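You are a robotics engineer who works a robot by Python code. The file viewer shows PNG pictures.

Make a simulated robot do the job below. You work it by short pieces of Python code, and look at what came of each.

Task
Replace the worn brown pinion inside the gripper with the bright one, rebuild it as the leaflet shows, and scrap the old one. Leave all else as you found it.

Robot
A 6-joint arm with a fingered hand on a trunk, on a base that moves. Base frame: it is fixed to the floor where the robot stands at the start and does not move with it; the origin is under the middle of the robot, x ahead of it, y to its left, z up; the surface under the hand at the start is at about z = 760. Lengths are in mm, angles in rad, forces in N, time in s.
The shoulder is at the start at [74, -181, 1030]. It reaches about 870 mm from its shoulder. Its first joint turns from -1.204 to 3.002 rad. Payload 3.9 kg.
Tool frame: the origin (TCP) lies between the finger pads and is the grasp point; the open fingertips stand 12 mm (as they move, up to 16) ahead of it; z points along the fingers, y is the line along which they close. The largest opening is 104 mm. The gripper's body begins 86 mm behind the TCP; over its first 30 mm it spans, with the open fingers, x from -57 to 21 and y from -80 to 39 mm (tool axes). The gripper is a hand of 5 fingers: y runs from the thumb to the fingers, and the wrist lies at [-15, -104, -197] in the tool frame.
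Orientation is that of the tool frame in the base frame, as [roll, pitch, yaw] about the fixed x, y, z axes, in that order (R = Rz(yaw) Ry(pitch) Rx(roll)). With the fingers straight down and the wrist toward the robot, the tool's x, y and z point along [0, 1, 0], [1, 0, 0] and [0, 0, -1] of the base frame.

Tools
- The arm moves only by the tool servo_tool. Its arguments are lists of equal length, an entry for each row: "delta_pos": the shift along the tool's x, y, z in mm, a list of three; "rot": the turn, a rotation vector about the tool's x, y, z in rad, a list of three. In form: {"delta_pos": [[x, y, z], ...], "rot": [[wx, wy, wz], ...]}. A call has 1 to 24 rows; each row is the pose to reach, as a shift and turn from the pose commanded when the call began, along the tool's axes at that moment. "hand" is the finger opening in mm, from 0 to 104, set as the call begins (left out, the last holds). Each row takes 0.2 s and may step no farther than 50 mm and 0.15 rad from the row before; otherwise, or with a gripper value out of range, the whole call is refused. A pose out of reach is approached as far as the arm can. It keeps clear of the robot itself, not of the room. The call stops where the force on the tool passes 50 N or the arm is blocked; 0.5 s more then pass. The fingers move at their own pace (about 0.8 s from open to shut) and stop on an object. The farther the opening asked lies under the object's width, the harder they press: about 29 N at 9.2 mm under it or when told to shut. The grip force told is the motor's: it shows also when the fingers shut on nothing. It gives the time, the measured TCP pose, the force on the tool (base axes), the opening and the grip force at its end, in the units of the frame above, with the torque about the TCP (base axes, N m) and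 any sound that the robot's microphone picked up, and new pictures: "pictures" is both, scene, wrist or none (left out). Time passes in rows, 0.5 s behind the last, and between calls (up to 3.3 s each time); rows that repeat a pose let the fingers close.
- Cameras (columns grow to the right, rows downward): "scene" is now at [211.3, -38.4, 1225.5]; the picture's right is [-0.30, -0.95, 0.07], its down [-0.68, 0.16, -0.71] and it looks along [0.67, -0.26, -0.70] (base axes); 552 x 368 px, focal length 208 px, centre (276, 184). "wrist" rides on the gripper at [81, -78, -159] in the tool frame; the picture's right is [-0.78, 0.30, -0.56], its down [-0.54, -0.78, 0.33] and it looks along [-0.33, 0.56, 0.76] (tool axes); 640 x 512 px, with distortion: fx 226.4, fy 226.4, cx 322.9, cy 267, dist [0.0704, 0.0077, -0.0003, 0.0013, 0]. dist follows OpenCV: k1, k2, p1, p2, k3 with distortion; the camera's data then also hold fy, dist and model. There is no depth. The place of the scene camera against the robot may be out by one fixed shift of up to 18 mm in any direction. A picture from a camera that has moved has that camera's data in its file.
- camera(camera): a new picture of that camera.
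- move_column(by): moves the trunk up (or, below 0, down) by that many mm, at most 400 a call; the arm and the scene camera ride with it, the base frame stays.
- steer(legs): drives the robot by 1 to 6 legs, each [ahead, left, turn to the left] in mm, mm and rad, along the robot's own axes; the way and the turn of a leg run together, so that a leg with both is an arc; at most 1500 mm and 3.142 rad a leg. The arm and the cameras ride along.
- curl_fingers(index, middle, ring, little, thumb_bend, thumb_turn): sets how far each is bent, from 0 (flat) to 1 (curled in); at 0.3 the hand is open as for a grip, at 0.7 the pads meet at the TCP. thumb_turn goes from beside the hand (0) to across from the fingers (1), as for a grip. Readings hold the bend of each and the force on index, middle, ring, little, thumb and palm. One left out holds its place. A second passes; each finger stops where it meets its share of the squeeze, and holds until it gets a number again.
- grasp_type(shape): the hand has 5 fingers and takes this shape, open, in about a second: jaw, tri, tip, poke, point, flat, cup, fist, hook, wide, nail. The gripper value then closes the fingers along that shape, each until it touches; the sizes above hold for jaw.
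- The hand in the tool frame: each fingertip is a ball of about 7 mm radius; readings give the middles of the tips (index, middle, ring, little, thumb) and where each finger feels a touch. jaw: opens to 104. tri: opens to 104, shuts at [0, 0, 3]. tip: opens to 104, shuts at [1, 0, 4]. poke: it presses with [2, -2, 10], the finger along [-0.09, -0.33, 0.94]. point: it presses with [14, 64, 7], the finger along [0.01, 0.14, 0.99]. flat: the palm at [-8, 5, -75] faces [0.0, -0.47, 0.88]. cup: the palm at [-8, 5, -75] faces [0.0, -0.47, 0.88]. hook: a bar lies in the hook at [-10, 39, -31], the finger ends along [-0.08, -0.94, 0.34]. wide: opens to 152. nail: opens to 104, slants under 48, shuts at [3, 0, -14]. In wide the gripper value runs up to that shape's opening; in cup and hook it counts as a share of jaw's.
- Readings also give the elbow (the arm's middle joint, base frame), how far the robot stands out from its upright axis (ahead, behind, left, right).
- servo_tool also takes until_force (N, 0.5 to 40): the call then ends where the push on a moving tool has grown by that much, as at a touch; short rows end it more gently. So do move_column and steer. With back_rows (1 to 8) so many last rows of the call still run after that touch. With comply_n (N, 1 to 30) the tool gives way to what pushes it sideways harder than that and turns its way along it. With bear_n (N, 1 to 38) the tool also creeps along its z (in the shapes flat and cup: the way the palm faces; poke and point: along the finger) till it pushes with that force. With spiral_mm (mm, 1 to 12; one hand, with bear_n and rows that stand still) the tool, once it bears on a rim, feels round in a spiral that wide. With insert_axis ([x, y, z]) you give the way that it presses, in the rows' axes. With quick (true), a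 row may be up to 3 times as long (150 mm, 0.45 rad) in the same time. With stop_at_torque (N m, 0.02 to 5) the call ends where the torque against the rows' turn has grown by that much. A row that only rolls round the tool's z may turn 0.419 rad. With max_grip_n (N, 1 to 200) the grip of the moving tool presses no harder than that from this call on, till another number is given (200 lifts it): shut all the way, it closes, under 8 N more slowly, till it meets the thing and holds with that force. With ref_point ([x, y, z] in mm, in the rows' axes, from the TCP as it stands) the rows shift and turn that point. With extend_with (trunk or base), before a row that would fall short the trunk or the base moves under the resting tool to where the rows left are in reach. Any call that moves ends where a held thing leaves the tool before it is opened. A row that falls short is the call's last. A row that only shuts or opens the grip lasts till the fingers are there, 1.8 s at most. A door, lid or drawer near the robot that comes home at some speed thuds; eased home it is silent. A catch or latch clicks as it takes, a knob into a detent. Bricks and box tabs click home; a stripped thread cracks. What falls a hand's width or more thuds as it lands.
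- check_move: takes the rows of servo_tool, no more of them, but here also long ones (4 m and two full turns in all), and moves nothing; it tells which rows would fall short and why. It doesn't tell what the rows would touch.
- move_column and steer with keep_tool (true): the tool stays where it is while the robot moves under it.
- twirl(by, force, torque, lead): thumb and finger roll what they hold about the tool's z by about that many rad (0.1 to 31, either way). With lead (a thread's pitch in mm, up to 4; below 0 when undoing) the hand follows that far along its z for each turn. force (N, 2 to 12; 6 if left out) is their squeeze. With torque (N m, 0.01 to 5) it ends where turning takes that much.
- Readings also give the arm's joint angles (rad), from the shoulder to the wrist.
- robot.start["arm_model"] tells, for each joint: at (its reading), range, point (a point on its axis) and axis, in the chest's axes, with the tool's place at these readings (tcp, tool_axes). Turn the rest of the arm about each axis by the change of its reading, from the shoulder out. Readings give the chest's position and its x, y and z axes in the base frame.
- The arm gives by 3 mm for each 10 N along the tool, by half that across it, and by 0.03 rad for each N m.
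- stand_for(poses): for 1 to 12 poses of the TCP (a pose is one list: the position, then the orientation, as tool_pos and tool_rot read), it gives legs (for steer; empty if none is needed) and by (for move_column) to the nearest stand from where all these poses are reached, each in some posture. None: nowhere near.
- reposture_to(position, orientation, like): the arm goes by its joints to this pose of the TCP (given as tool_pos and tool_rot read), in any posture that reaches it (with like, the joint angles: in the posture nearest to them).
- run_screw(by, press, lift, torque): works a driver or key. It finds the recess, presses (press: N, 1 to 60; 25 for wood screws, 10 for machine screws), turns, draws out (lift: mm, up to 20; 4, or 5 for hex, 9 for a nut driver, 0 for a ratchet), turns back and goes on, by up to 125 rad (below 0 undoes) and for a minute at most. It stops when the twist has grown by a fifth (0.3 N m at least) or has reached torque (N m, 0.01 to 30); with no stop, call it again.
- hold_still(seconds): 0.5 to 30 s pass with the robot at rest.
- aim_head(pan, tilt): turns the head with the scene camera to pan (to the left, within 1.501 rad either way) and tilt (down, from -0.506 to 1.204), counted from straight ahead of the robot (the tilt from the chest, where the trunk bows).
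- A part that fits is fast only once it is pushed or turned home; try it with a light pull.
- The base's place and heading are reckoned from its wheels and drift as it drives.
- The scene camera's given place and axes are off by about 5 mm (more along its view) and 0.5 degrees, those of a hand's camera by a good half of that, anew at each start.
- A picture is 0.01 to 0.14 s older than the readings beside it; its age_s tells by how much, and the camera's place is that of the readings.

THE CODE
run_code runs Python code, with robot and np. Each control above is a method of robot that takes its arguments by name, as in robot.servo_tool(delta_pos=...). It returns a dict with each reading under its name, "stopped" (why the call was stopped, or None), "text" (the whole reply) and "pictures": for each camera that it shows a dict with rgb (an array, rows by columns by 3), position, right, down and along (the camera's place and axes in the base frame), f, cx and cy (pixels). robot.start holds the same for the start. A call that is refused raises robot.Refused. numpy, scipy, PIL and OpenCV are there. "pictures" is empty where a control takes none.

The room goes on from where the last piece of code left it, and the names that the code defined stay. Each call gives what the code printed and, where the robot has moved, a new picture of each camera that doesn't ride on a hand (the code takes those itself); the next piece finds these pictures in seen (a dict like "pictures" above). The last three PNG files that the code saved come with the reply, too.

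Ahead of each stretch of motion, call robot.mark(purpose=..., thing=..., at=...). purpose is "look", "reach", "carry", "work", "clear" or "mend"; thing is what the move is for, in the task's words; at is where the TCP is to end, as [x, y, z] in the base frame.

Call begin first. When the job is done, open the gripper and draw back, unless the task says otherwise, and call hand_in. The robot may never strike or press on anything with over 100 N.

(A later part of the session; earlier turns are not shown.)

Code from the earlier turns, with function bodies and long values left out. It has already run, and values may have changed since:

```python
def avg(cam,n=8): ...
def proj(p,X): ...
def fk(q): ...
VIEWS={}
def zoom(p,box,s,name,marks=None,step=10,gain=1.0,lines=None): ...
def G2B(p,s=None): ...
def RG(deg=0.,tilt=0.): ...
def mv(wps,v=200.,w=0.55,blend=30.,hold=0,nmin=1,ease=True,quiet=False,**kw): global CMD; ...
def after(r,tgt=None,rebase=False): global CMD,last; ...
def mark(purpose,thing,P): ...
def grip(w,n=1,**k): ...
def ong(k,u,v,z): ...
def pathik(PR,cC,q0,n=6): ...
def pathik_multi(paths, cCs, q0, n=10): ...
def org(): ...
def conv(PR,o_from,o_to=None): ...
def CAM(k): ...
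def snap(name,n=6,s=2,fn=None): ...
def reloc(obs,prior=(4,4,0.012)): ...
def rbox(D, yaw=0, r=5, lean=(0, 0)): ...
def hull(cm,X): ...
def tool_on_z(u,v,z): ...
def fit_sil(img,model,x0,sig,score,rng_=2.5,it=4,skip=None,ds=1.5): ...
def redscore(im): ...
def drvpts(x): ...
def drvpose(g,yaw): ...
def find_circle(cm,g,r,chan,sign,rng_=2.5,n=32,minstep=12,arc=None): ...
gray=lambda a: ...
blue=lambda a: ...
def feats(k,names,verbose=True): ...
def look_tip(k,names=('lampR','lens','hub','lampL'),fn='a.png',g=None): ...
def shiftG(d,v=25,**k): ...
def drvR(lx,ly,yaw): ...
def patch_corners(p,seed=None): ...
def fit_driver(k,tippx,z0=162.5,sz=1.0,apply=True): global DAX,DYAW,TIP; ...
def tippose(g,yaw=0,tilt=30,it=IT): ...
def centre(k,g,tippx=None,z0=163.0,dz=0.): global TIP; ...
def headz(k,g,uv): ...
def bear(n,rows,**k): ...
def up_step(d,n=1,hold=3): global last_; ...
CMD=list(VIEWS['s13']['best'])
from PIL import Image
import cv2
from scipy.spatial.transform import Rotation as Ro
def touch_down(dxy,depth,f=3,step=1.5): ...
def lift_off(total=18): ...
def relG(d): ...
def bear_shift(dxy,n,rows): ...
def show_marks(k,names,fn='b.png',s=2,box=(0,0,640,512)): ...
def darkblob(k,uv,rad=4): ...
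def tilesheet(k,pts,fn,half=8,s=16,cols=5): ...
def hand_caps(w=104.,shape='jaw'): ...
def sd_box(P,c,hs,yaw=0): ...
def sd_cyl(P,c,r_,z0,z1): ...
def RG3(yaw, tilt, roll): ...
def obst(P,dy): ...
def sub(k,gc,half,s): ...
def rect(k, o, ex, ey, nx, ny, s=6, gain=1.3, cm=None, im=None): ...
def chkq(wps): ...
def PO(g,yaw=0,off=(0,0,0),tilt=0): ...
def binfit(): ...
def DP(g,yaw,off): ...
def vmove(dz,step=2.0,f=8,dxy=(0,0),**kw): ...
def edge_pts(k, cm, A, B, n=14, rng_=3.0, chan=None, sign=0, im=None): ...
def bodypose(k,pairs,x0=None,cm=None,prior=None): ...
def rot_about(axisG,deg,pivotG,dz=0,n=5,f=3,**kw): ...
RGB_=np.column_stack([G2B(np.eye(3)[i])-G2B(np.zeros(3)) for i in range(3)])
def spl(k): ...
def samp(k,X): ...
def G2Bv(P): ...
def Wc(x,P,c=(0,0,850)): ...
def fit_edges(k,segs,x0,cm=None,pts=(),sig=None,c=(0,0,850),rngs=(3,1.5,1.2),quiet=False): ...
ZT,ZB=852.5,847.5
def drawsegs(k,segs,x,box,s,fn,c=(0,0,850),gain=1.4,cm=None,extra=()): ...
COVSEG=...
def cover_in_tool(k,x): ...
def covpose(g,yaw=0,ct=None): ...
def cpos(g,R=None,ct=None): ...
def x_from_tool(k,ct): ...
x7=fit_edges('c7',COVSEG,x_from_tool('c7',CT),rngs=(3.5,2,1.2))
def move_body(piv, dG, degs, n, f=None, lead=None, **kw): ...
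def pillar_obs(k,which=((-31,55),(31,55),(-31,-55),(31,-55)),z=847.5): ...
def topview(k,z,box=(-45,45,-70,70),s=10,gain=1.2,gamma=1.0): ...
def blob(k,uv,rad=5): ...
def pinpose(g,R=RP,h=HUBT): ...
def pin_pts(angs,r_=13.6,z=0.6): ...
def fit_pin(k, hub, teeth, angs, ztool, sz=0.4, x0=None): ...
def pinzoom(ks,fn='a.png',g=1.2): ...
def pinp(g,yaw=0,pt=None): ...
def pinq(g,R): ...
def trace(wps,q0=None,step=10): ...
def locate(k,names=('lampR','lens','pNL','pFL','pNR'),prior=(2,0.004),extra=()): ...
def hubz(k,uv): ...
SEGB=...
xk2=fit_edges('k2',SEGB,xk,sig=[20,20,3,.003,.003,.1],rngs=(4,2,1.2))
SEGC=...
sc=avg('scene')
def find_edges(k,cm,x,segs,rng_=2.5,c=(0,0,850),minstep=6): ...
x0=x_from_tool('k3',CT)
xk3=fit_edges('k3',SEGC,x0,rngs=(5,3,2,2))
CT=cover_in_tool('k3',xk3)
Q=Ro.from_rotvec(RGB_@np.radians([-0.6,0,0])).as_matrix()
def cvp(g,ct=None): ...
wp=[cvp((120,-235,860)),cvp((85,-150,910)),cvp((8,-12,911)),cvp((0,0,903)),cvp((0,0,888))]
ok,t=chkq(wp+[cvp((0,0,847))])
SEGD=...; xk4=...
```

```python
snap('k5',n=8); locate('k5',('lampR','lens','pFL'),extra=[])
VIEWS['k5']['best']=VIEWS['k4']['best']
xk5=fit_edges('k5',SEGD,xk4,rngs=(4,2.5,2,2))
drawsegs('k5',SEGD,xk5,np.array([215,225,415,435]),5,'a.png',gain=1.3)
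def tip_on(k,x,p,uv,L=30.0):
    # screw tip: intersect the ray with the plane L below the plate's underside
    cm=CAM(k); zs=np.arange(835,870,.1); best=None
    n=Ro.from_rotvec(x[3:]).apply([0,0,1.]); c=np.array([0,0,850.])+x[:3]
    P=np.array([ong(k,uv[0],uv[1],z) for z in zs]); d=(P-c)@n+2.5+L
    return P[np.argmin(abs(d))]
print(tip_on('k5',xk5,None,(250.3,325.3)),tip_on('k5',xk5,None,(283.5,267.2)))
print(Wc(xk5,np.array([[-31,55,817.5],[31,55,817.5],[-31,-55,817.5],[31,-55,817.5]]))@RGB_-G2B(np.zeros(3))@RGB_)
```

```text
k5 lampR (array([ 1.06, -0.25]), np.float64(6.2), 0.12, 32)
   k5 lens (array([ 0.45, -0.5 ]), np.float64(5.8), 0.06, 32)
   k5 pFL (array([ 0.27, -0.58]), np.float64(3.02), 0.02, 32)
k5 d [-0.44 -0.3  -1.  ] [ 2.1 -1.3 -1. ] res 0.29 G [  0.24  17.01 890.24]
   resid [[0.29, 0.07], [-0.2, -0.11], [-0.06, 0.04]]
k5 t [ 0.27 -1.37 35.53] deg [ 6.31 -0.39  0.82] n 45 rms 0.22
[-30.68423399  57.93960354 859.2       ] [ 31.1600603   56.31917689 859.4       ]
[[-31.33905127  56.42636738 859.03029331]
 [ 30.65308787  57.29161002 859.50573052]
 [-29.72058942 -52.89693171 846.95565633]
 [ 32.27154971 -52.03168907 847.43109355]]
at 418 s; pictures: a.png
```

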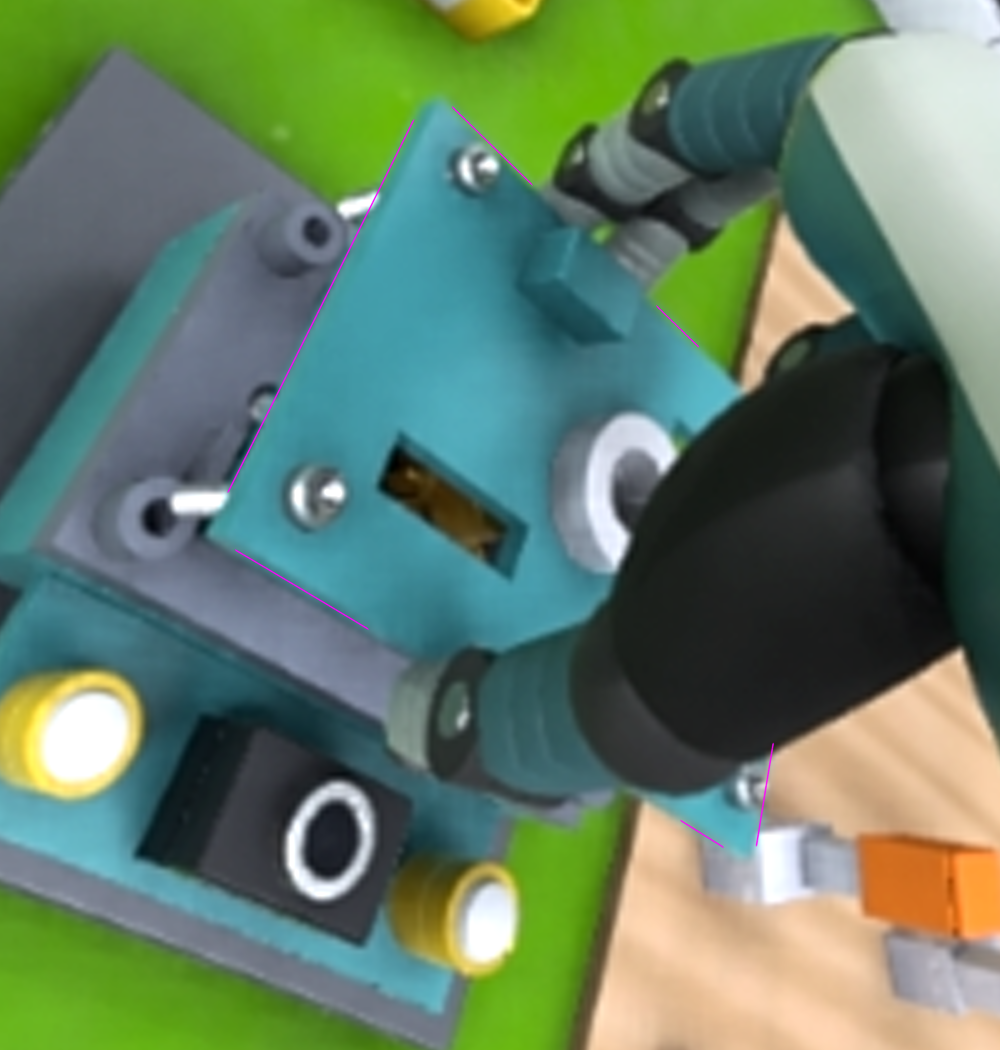

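```python
r=move_body(np.array([0,0,850.])+xk5[:3],(-0.3,1.4,-1.0),(-7.0,0.4,-0.8),3)
CT=cover_in_tool('k5',xk5)
def cov_look(k,ct,names=('lampR','lens','pFL'),segs=None,roll=0.7):
    segs=segs or SEGD
    snap(k,n=10); locate(k,names,prior=(1.0,0.003))
    x0=x_from_tool(k,ct); x0[3]+=np.radians(roll)
    x=fit_edges(k,segs,x0,rngs=(4,2.5,2,2))
    drawsegs(k,segs,x,np.array([215,225,415,435]),5,'a.png',gain=1.3)
    T=(Wc(x,np.array([[-31,55,817.5],[31,55,817.5],[-31,-55,817.5],[31,-55,817.5]]))-G2B(np.zeros(3)))@RGB_
    print(np.round(T,1))
    return x,cover_in_tool(k,x)
xk6,CT6=cov_look('k6',CT)
```

```text
t419.1 G[ -0.4  19.6 885.8] err [-0.3 -0.  -1.4] [ 1.  5. -0.] F[-0.3 -0.2 -1.5] M[ 0.02 -0.02  0.  ] w74.1 gf17.9 ff[8.5, 7.8, 0.0, 0.1, 16.9, 0.0]
   extra: {'touch': [[8.4, 39.0, 1.8], [-9.4, 39.0, 3.3], None, None, [-0.3, -40.9, 3.5]]}
   k6 lampR (array([0.06, 0.55]), np.float64(6.24), 0.13, 32)
   k6 lens (array([-0.71,  0.07]), np.float64(5.84), 0.13, 32)
   k6 pFL (array([-0.42, -0.51]), np.float64(3.12), 0.07, 32)
k6 d [ 0.1  -0.96 -0.61] [ 1.1 -0.8  0.9] res 0.3 G [  0.86  19.15 885.17]
   resid [[0.3, 0.22], [-0.26, -0.14], [-0.03, -0.11]]
k6 t [ 0.52  0.51 32.32] deg [ 1.11 -0.17 -0.44] n 45 rms 0.22
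[[-30.   56.4 850.8]
 [ 32.   55.9 851. ]
 [-30.8 -53.6 848.7]
 [ 31.2 -54.1 848.9]]
at 419 s; pictures: scene, a.png
```

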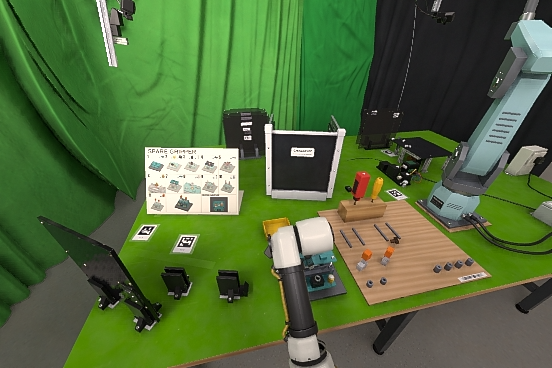

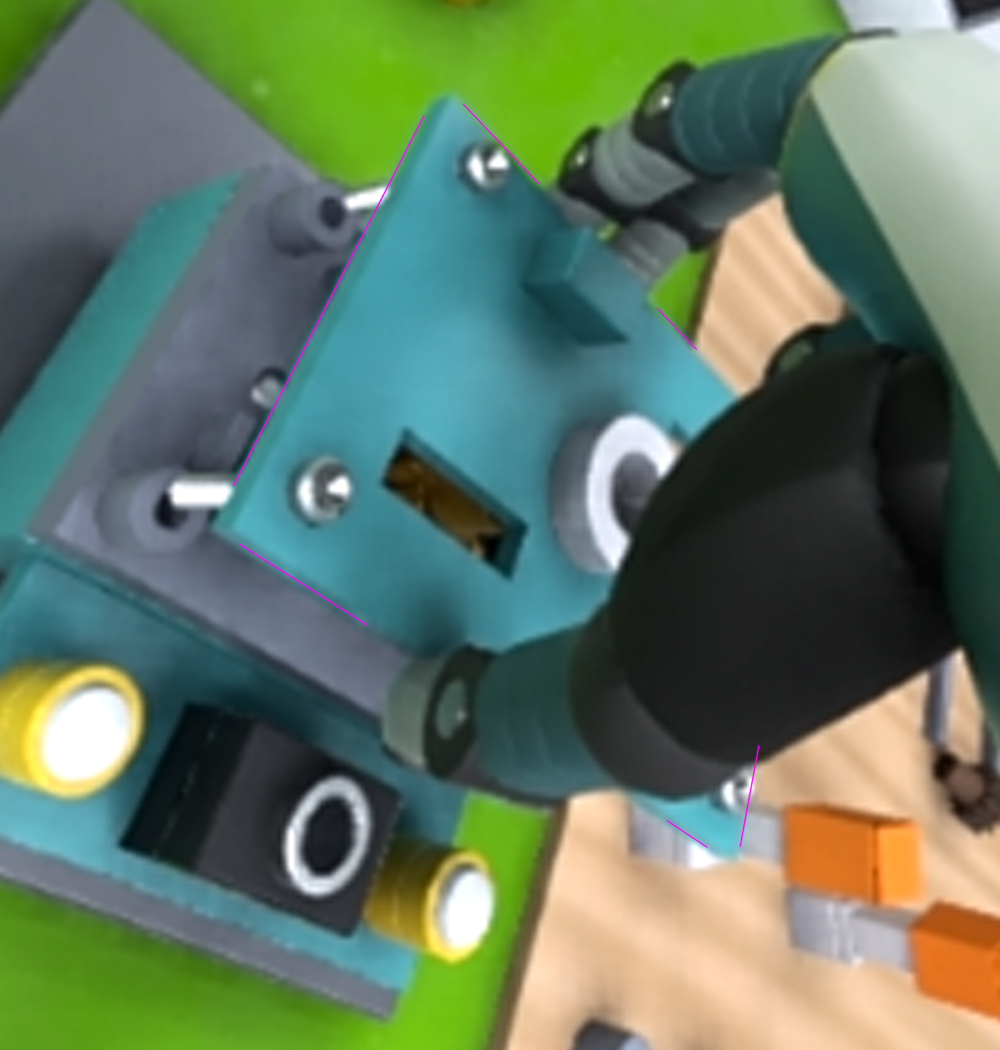

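```python
print(tip_on('k6',xk6,None,(250.3,323.6)),tip_on('k6',xk6,None,(285.0,266.0)))
mark('work','cover',G2B(np.array([0,18,854.])))
def body_rows(piv,steps,**kw):
    piv=G2Bv(np.array(piv,float)); P0,R0=CMD[0].copy(),CMD[1].copy(); dp=[];ro=[]
    for dG,degs in steps:
        Qm=Ro.from_rotvec(RGB_@np.radians(degs)).as_matrix()
        P=piv+Qm@(P0-piv)+RGB_@np.array(dG,float); R=Qm@R0
        dp.append(list(R0.T@(P-P0))); ro.append(list(Ro.from_matrix(R0.T@R).as_rotvec()))
    r=robot.servo_tool(delta_pos=dp,rot=ro,**kw)
    if r['stopped']: after(r,None,rebase=True)
    else: after(r,(P,R)); CMD[0]=P; CMD[1]=R
    return r
r=body_rows(np.array([0,0,850.])+xk6[:3],[((-0.7,-0.7,0),(-1.6,0.1,0.4)),((-0.7,-0.7,-2),(-1.9,0.1,0.4)),((-0.7,-0.7,-6),(-2.2,0.1,0.4)),((-0.7,-0.7,-10),(-2.5,0.1,0.4))])
xk7,CT7=cov_look('k7',CT6,names=('lampR','lens'),roll=1.5)
```

```text
[-29.31761567  57.68506285 850.8       ] [ 32.8808828   54.12456642 850.9       ]
t420.3 G[ -1.5  17.1 875.7] err [-0.6 -2.  -0.6] [ 1. -2. -7.] F[ 0.2  0.  -1.1] M[-0.    0.01  0.03] w74.3 gf18.7 ff[8.1, 7.8, 0.0, 0.0, 16.2, 0.1]
   extra: {'touch': [[7.5, 38.7, 0.7], [-8.9, 39.3, 4.5], None, None, [0.4, -41.3, 2.7]]}
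   k7 lampR (array([0.89, 0.79]), np.float64(6.13), 0.09, 26)
   k7 lens (array([0.41, 0.64]), np.float64(5.76), 0.02, 32)
k7 d [ 0.35  0.14 -0.65] [ 1.2 -0.7  0.1] res 0.26 G [ -0.42  18.65 874.98]
   resid [[0.26, 0.1], [-0.19, -0.07]]
k7 t [-0.84 -0.27 22.84] deg [-1.32 -0.47 -0.32] n 42 rms 0.15
[[-31.3  54.1 838.8]
 [ 30.7  53.8 839.3]
 [-31.9 -55.8 841.4]
 [ 30.1 -56.2 841.9]]
at 420 s; pictures: scene, a.png
```

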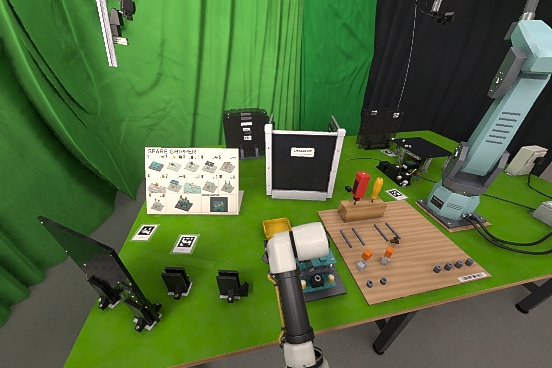

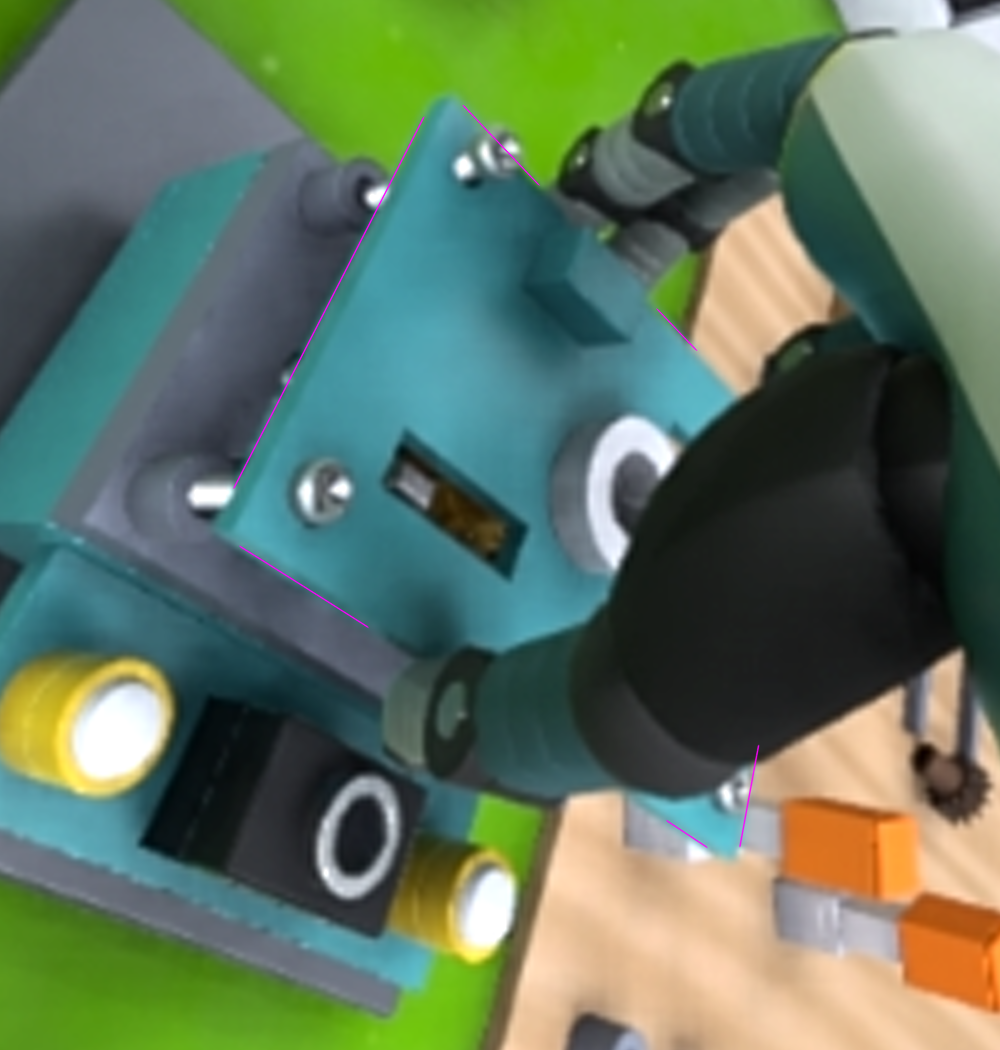

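```python
cm=CAM('k7')
def circG(c,r_,n=40): 
    a=np.linspace(0,2*np.pi,n); return np.c_[c[0]+r_*np.cos(a),c[1]+r_*np.sin(a),np.full(n,c[2])]
ex=[np.array(proj(cm,G2Bv(circG((31,55,847.5),r_)))).reshape(-1,2) for r_ in (3,6.5)]+[np.array(proj(cm,G2Bv(circG((-31,55,847.5),r_)))).reshape(-1,2) for r_ in (3,6.5)]
drawsegs('k7',[],xk7,np.array([272,245,325,280]),20,'a.png',gain=1.3,extra=ex)
drawsegs('k7',[],xk7,np.array([235,308,288,343]),20,'b.png',gain=1.3,extra=ex)
sc=avg('scene'); Image.fromarray(cv2.resize(np.clip(sc['rgb'],0,255).astype(np.uint8)[235:300,285:350],None,fx=13,fy=13,interpolation=cv2.INTER_CUBIC)).save('c.png')
print(ong('k7',289.3,264.6,847.5))
```

```text
[ 30.77721899  53.38873302 847.5       ]
at 420 s; pictures: a.png, b.png, c.png
```

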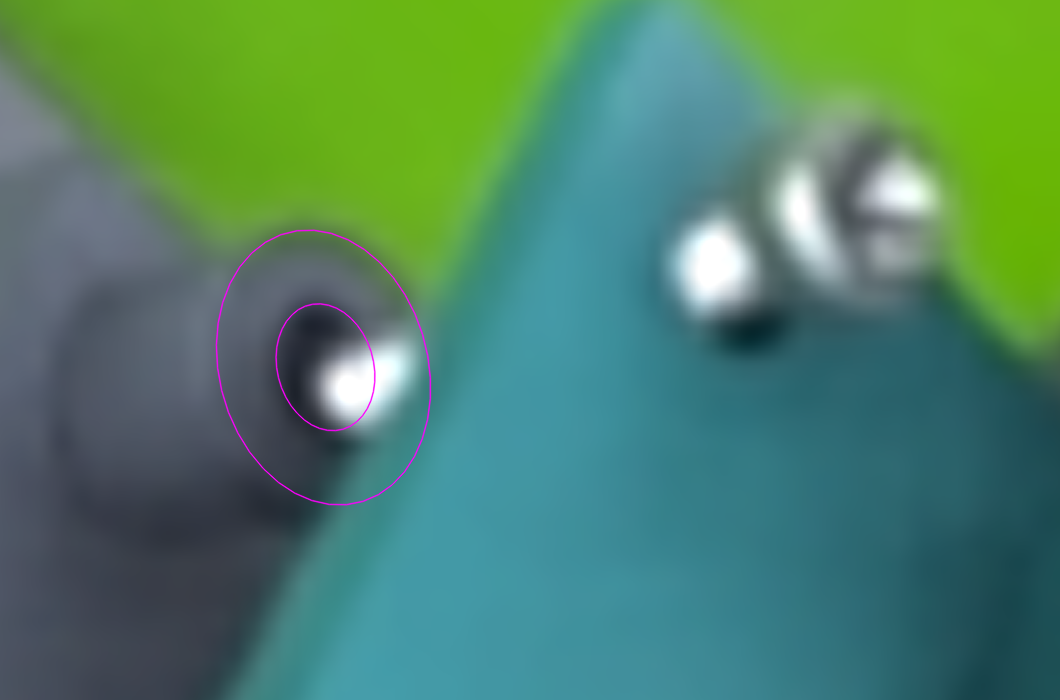

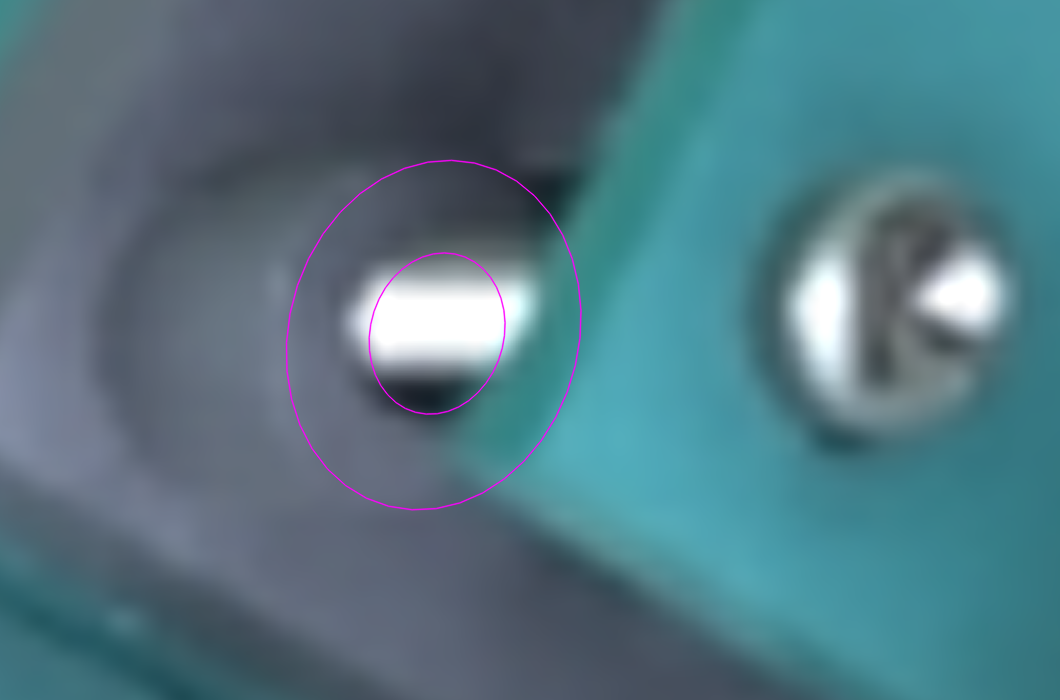

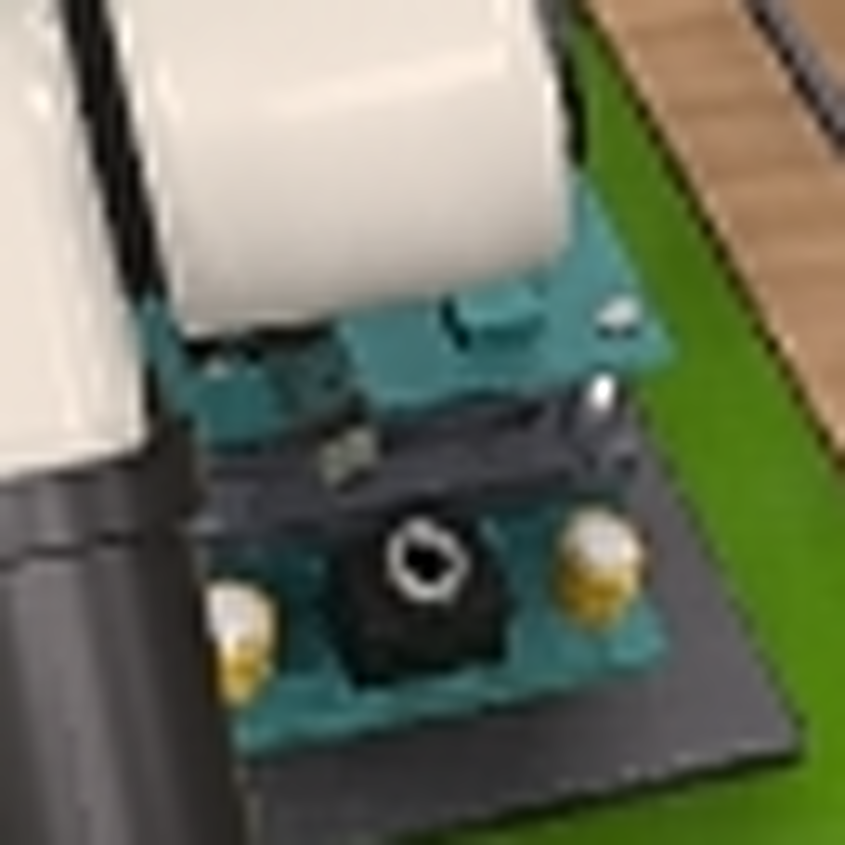

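```python
r=move_body(np.array([0,0,850.])+xk7[:3],(0.7,0.4,-14),(0.7,0.3,0.3),8,f=4,lead=1)
xk8,CT8=cov_look('k8',CT7,names=('lampR','lens'),roll=0.5)
```

```text
t422.2 G[  0.1  19.4 861.3] err [ 0.4 -0.1 -1.3] [ 2. -0. -2.] F[-0.5 -0.3 -1.8] M[ 0.03 -0.    0.04] w73.2 gf18.1 ff[8.4, 7.9, 0.1, 0.1, 16.9, 0.0]
   extra: {'touch': [[7.9, 38.4, 1.6], [-8.4, 39.5, 4.3], None, None, [1.3, -40.9, 3.0]]}
   k8 lampR (array([0.46, 0.35]), np.float64(6.12), 0.12, 31)
   k8 lens (array([-0.28,  0.2 ]), np.float64(5.78), 0.12, 32)
k8 d [ 0.13 -0.31 -0.32] [ 1.4 -0.5  0. ] res 0.33 G [ -0.12  19.4  861.33]
   resid [[0.33, 0.06], [-0.28, -0.06]]
k8 t [-0.67  1.01  8.83] deg [-0.17 -0.52 -0.33] n 43 rms 0.22
[[-31.1  56.1 825.9]
 [ 30.9  55.7 826.5]
 [-31.7 -53.9 826.2]
 [ 30.3 -54.3 826.8]]
at 423 s; pictures: scene, a.png
```

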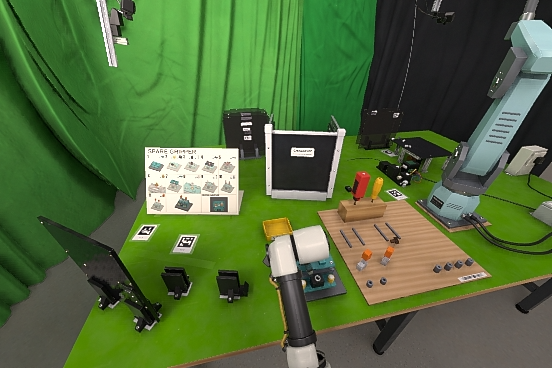

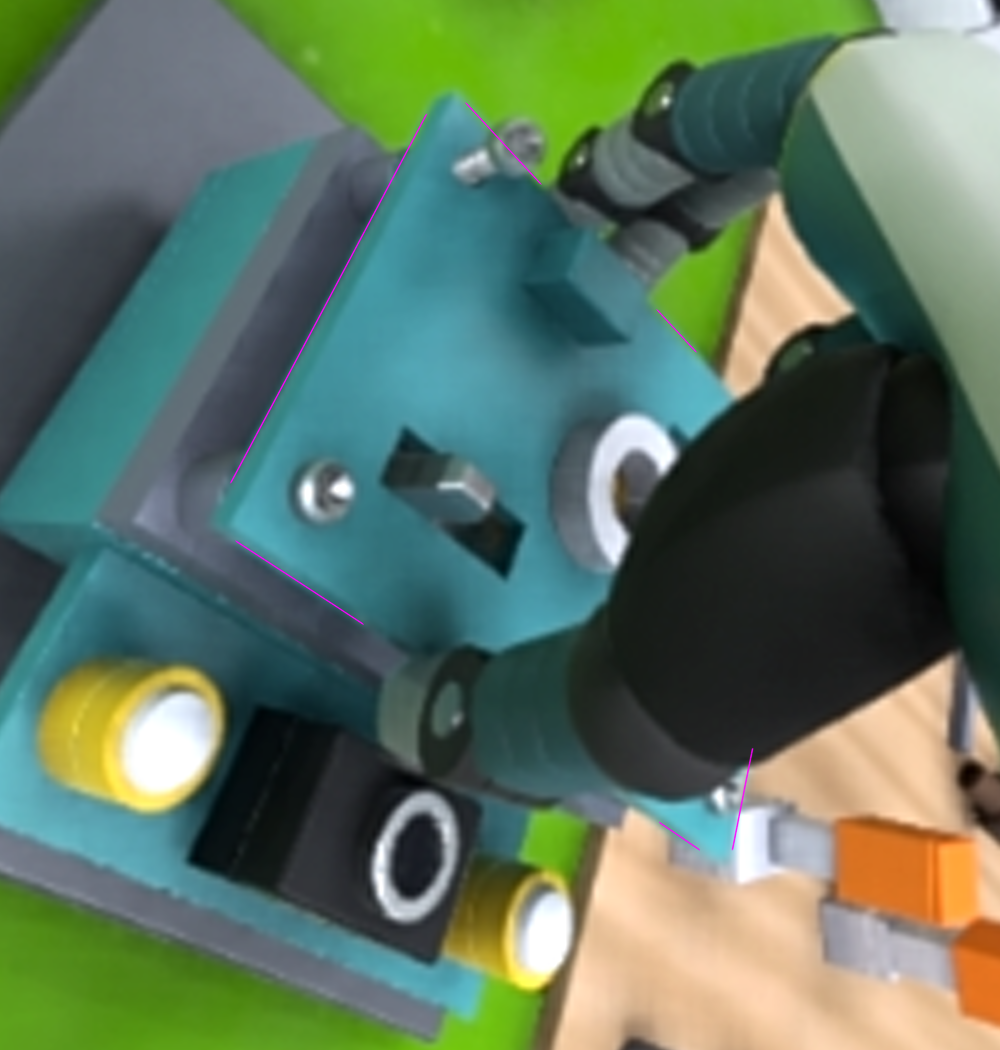

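```python
r=move_body(np.array([0,0,850.])+xk8[:3],(0.4,-0.7,-12.5),(0,0.3,0.3),8,f=4.5,lead=1)
xk9,CT9=cov_look('k9',CT8,names=('lampR','lens'),roll=0.0)
```

```text
t425.0 G[  0.6  17.7 852.3] F[ 0.9  0.2 -1.1] M[ 0.02  0.07 -0.04] w71.9 gf18.0 ff[8.1, 8.6, 0.0, 0.0, 18.0, 0.0]  STOPPED: stopped in row 8: the force on the tool changed by as much as was asked; the commanded pose now lies on the row's line, as far along as the tool got
   extra: {'touch': [[7.9, 39.7, 0.2], [-8.7, 39.6, 4.6], None, None, [-1.5, -42.0, 3.4]], 'stopped in row 8': "the force on the tool changed by as much as was asked; the commanded pose now lies on the row's line, as far along as the tool got"}
   k9 lampR (array([0.86, 0.72]), np.float64(6.05), 0.11, 28)
   k9 lens (array([0.39, 0.46]), np.float64(5.8), 0.12, 32)
k9 d [ 0.22  0.03 -0.63] [ 1.3 -0.7  0.4] res 0.24 G [  1.01  18.25 851.83]
   resid [[0.24, 0.12], [-0.18, -0.1]]
k9 t [ 0.39 -0.66  0.98] deg [-0.57  0.41  0.69] n 42 rms 0.36
[[-31.5  53.6 818.2]
 [ 30.5  54.4 817.7]
 [-30.2 -56.4 819.3]
 [ 31.8 -55.6 818.8]]
at 425 s; pictures: scene, a.png
```

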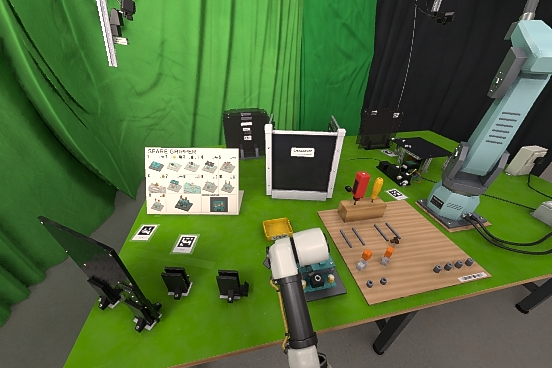

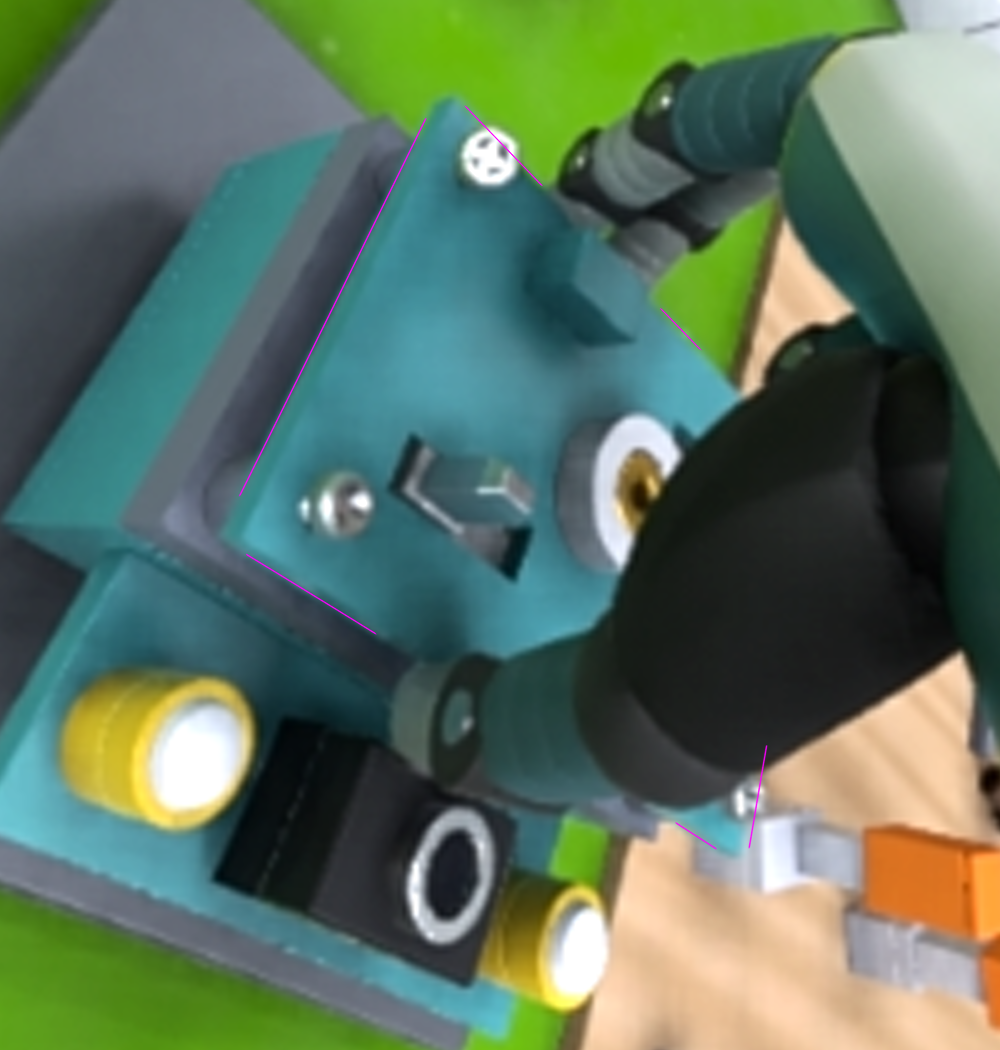

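```python
mark('clear','cover',G2B(np.array([0,10,925.])))
r=grip(86,2)
Rt=CMD[1].copy()
mv([(relG([0,0,25]),Rt),(G2B(np.array([5,-5,935.])),RG(12))],v=150,blend=12)
snap('k10',n=12); ob=locate('k10',('lampL','lampR','lens','hub'),prior=(1.0,0.003))
SEGE=[((40,60,ZT),(40,-30,ZT),16),((36,65,ZB),(-34,65,ZB),14),((-40,60,ZB),(-40,10,ZB),10)]
x10=fit_edges('k10',SEGE,np.zeros(6),sig=[5,5,0.5,.003,.003,.05],rngs=(2.5,2,2))
ex=[np.array(proj(CAM('k10'),G2Bv(circG((a,b,859.2),4.2)))).reshape(-1,2) for a in (-31,31) for b in (-55,55)]
drawsegs('k10',SEGE,x10,np.array([200,250,380,430]),6,'a.png',gain=1.3,extra=ex)
sc=avg('scene'); Image.fromarray(cv2.resize(np.clip(sc['rgb'],0,255).astype(np.uint8)[235:305,275:350],None,fx=13,fy=13,interpolation=cv2.INTER_CUBIC)).save('c.png')
```

```text
t426.5 G[  0.4  17.7 851.8] err [-0.2 -0.  -0.5] [-2. -0.  1.] F[0.1 1.6 0.3] M[0.   0.03 0.01] w85.9 gf0.1 ff[0.0, 0.1, 0.2, 0.0, 0.3, 0.0]
   extra: {'mean force': [0.16, 0.17, 0.32]}
   tips [9.1, 50.4, 4.3] [-9.0, 50.1, 4.4] [-0.3, -51.4, 2.8]
t428.1 G[  4.1  -4.6 934.4] err [-0.9  0.4 -0.6] [-6. -1.  7.] F[ 0.2  0.9 -1. ] M[ 0.03  0.02 -0.01] w85.7 gf0.1 ff[0.0, 0.1, 0.0, 0.0, 0.1, 0.1]
   k10 lampL (array([-0.99,  0.01]), np.float64(6.28), 0.15, 32)
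   k10 lampR (array([-0.14,  0.23]), np.float64(6.06), 0.12, 32)
   k10 lens (array([-0.01, -0.02]), np.float64(5.74), 0.12, 32)
   k10 hub (array([-0.22,  0.51]), np.float64(7.66), 0.12, 32)
k10 d [ 0.25 -0.28 -0.26] [-0.4 -0.3 -0.1] res 0.51 G [  4.75  -5.02 933.7 ]
   resid [[-0.51, -0.14], [0.15, -0.01], [0.36, -0.23], [0.02, 0.44]]
k10 t [ 0.64 -0.99  0.12] deg [-0.   -0.02  0.85] n 39 rms 0.11
at 428 s; pictures: scene, a.png, c.png
```

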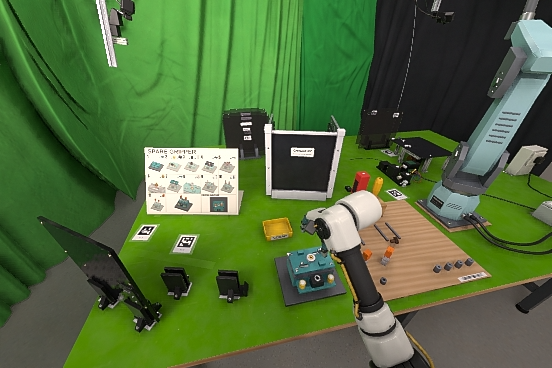

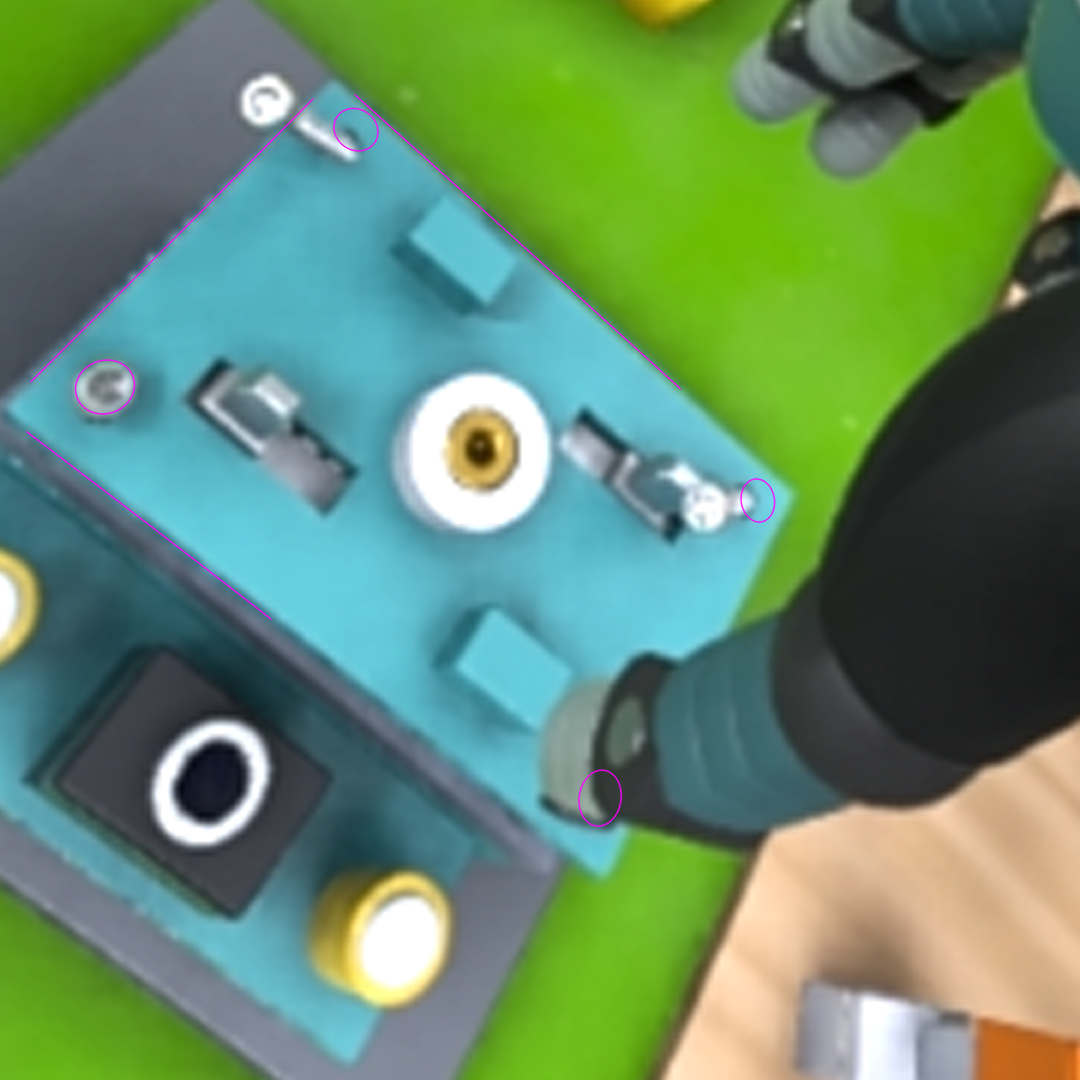

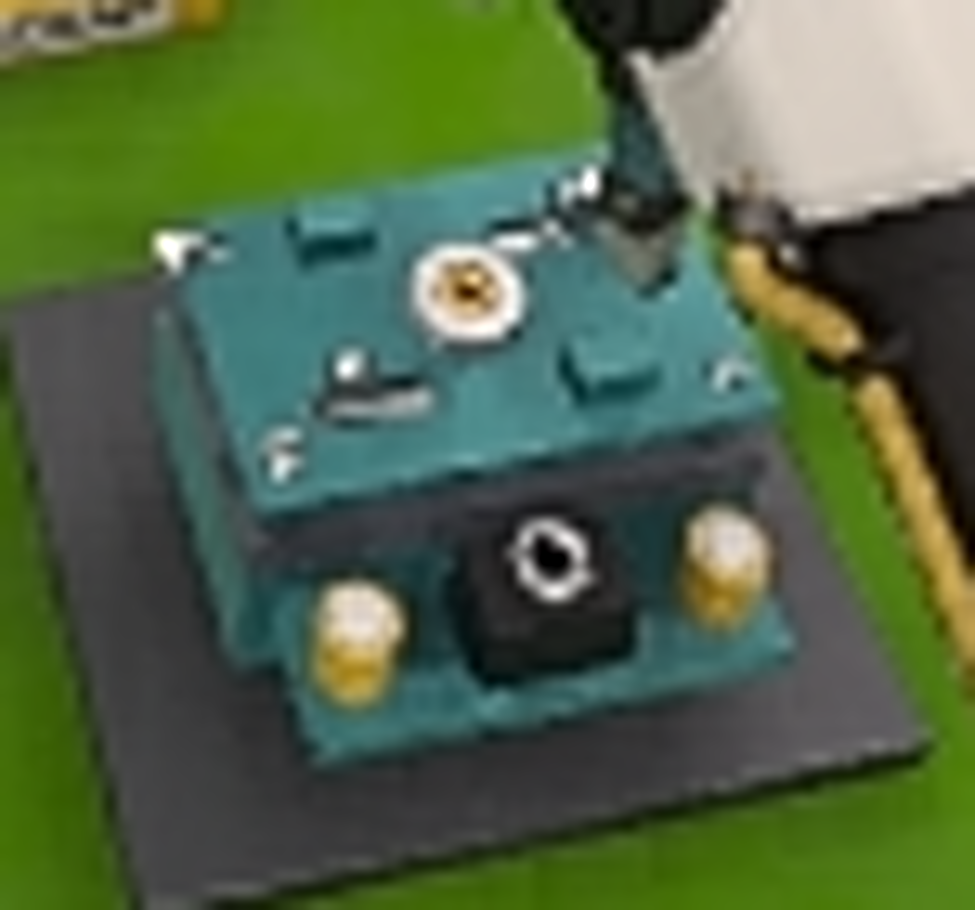

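```python
zoom(VIEWS['k10'],(232,254,272,286),26,'a.png',gain=0.9,step=5)
zoom(VIEWS['k10'],(300,318,340,350),26,'b.png',gain=0.9,step=5)
zoom(VIEWS['k9'],(296,240,336,272),26,'c.png',gain=0.9,step=5)
def rayG(k,uv):
    a=ong(k,uv[0],uv[1],840.); b=ong(k,uv[0],uv[1],900.); d=(b-a)/np.linalg.norm(b-a); return a,d
def triG(obs):
    A=np.zeros((3,3)); b=np.zeros(3)
    for k,uv in obs:
        p,d=rayG(k,uv); M=np.eye(3)-np.outer(d,d); A+=M; b+=M@p
    X=np.linalg.solve(A,b)
    return X,[round(float(np.linalg.norm((np.eye(3)-np.outer(d,d))@(X-p))),2) for p,d in (rayG(k,uv) for k,uv in obs)]
print(triG([('k9',(313,256.3)),('k10',(244.5,266.8))]))
for nm_,uv,h in (('FL',(244.5,266.8),(31,55)),('FR',(317.3,334.7),(31,-55))):
    for z in (868,872,876,880,884):
        P=ong('k10',uv[0],uv[1],z); v=P-[h[0],h[1],850]; print(nm_,np.round(P,1),'len from plate middle',round(np.linalg.norm(v),1),'lean',round(np.degrees(np.arccos(v[2]/np.linalg.norm(v))),1))
```

```text
(array([ 15.11081327,  69.47230529, 876.5817455 ]), [0.29, 0.29])
FL [ 19.   69.6 868. ] len from plate middle 26.1 lean 46.4
FL [ 17.   69.5 872. ] len from plate middle 29.8 lean 42.4
FL [ 15.1  69.4 876. ] len from plate middle 33.7 lean 39.5
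FL [ 13.1  69.3 880. ] len from plate middle 37.7 lean 37.3
FL [ 11.2  69.2 884. ] len from plate middle 41.8 lean 35.6
FR [ 17.5 -41.4 868. ] len from plate middle 26.3 lean 46.8
FR [ 15.6 -39.6 872. ] len from plate middle 31.0 lean 44.8
FR [ 13.6 -37.7 876. ] len from plate middle 35.7 lean 43.3
FR [ 11.7 -35.8 880. ] len from plate middle 40.5 lean 42.2
FR [  9.8 -34.  884. ] len from plate middle 45.2 lean 41.3
at 428 s; pictures: a.png, b.png, c.png
```

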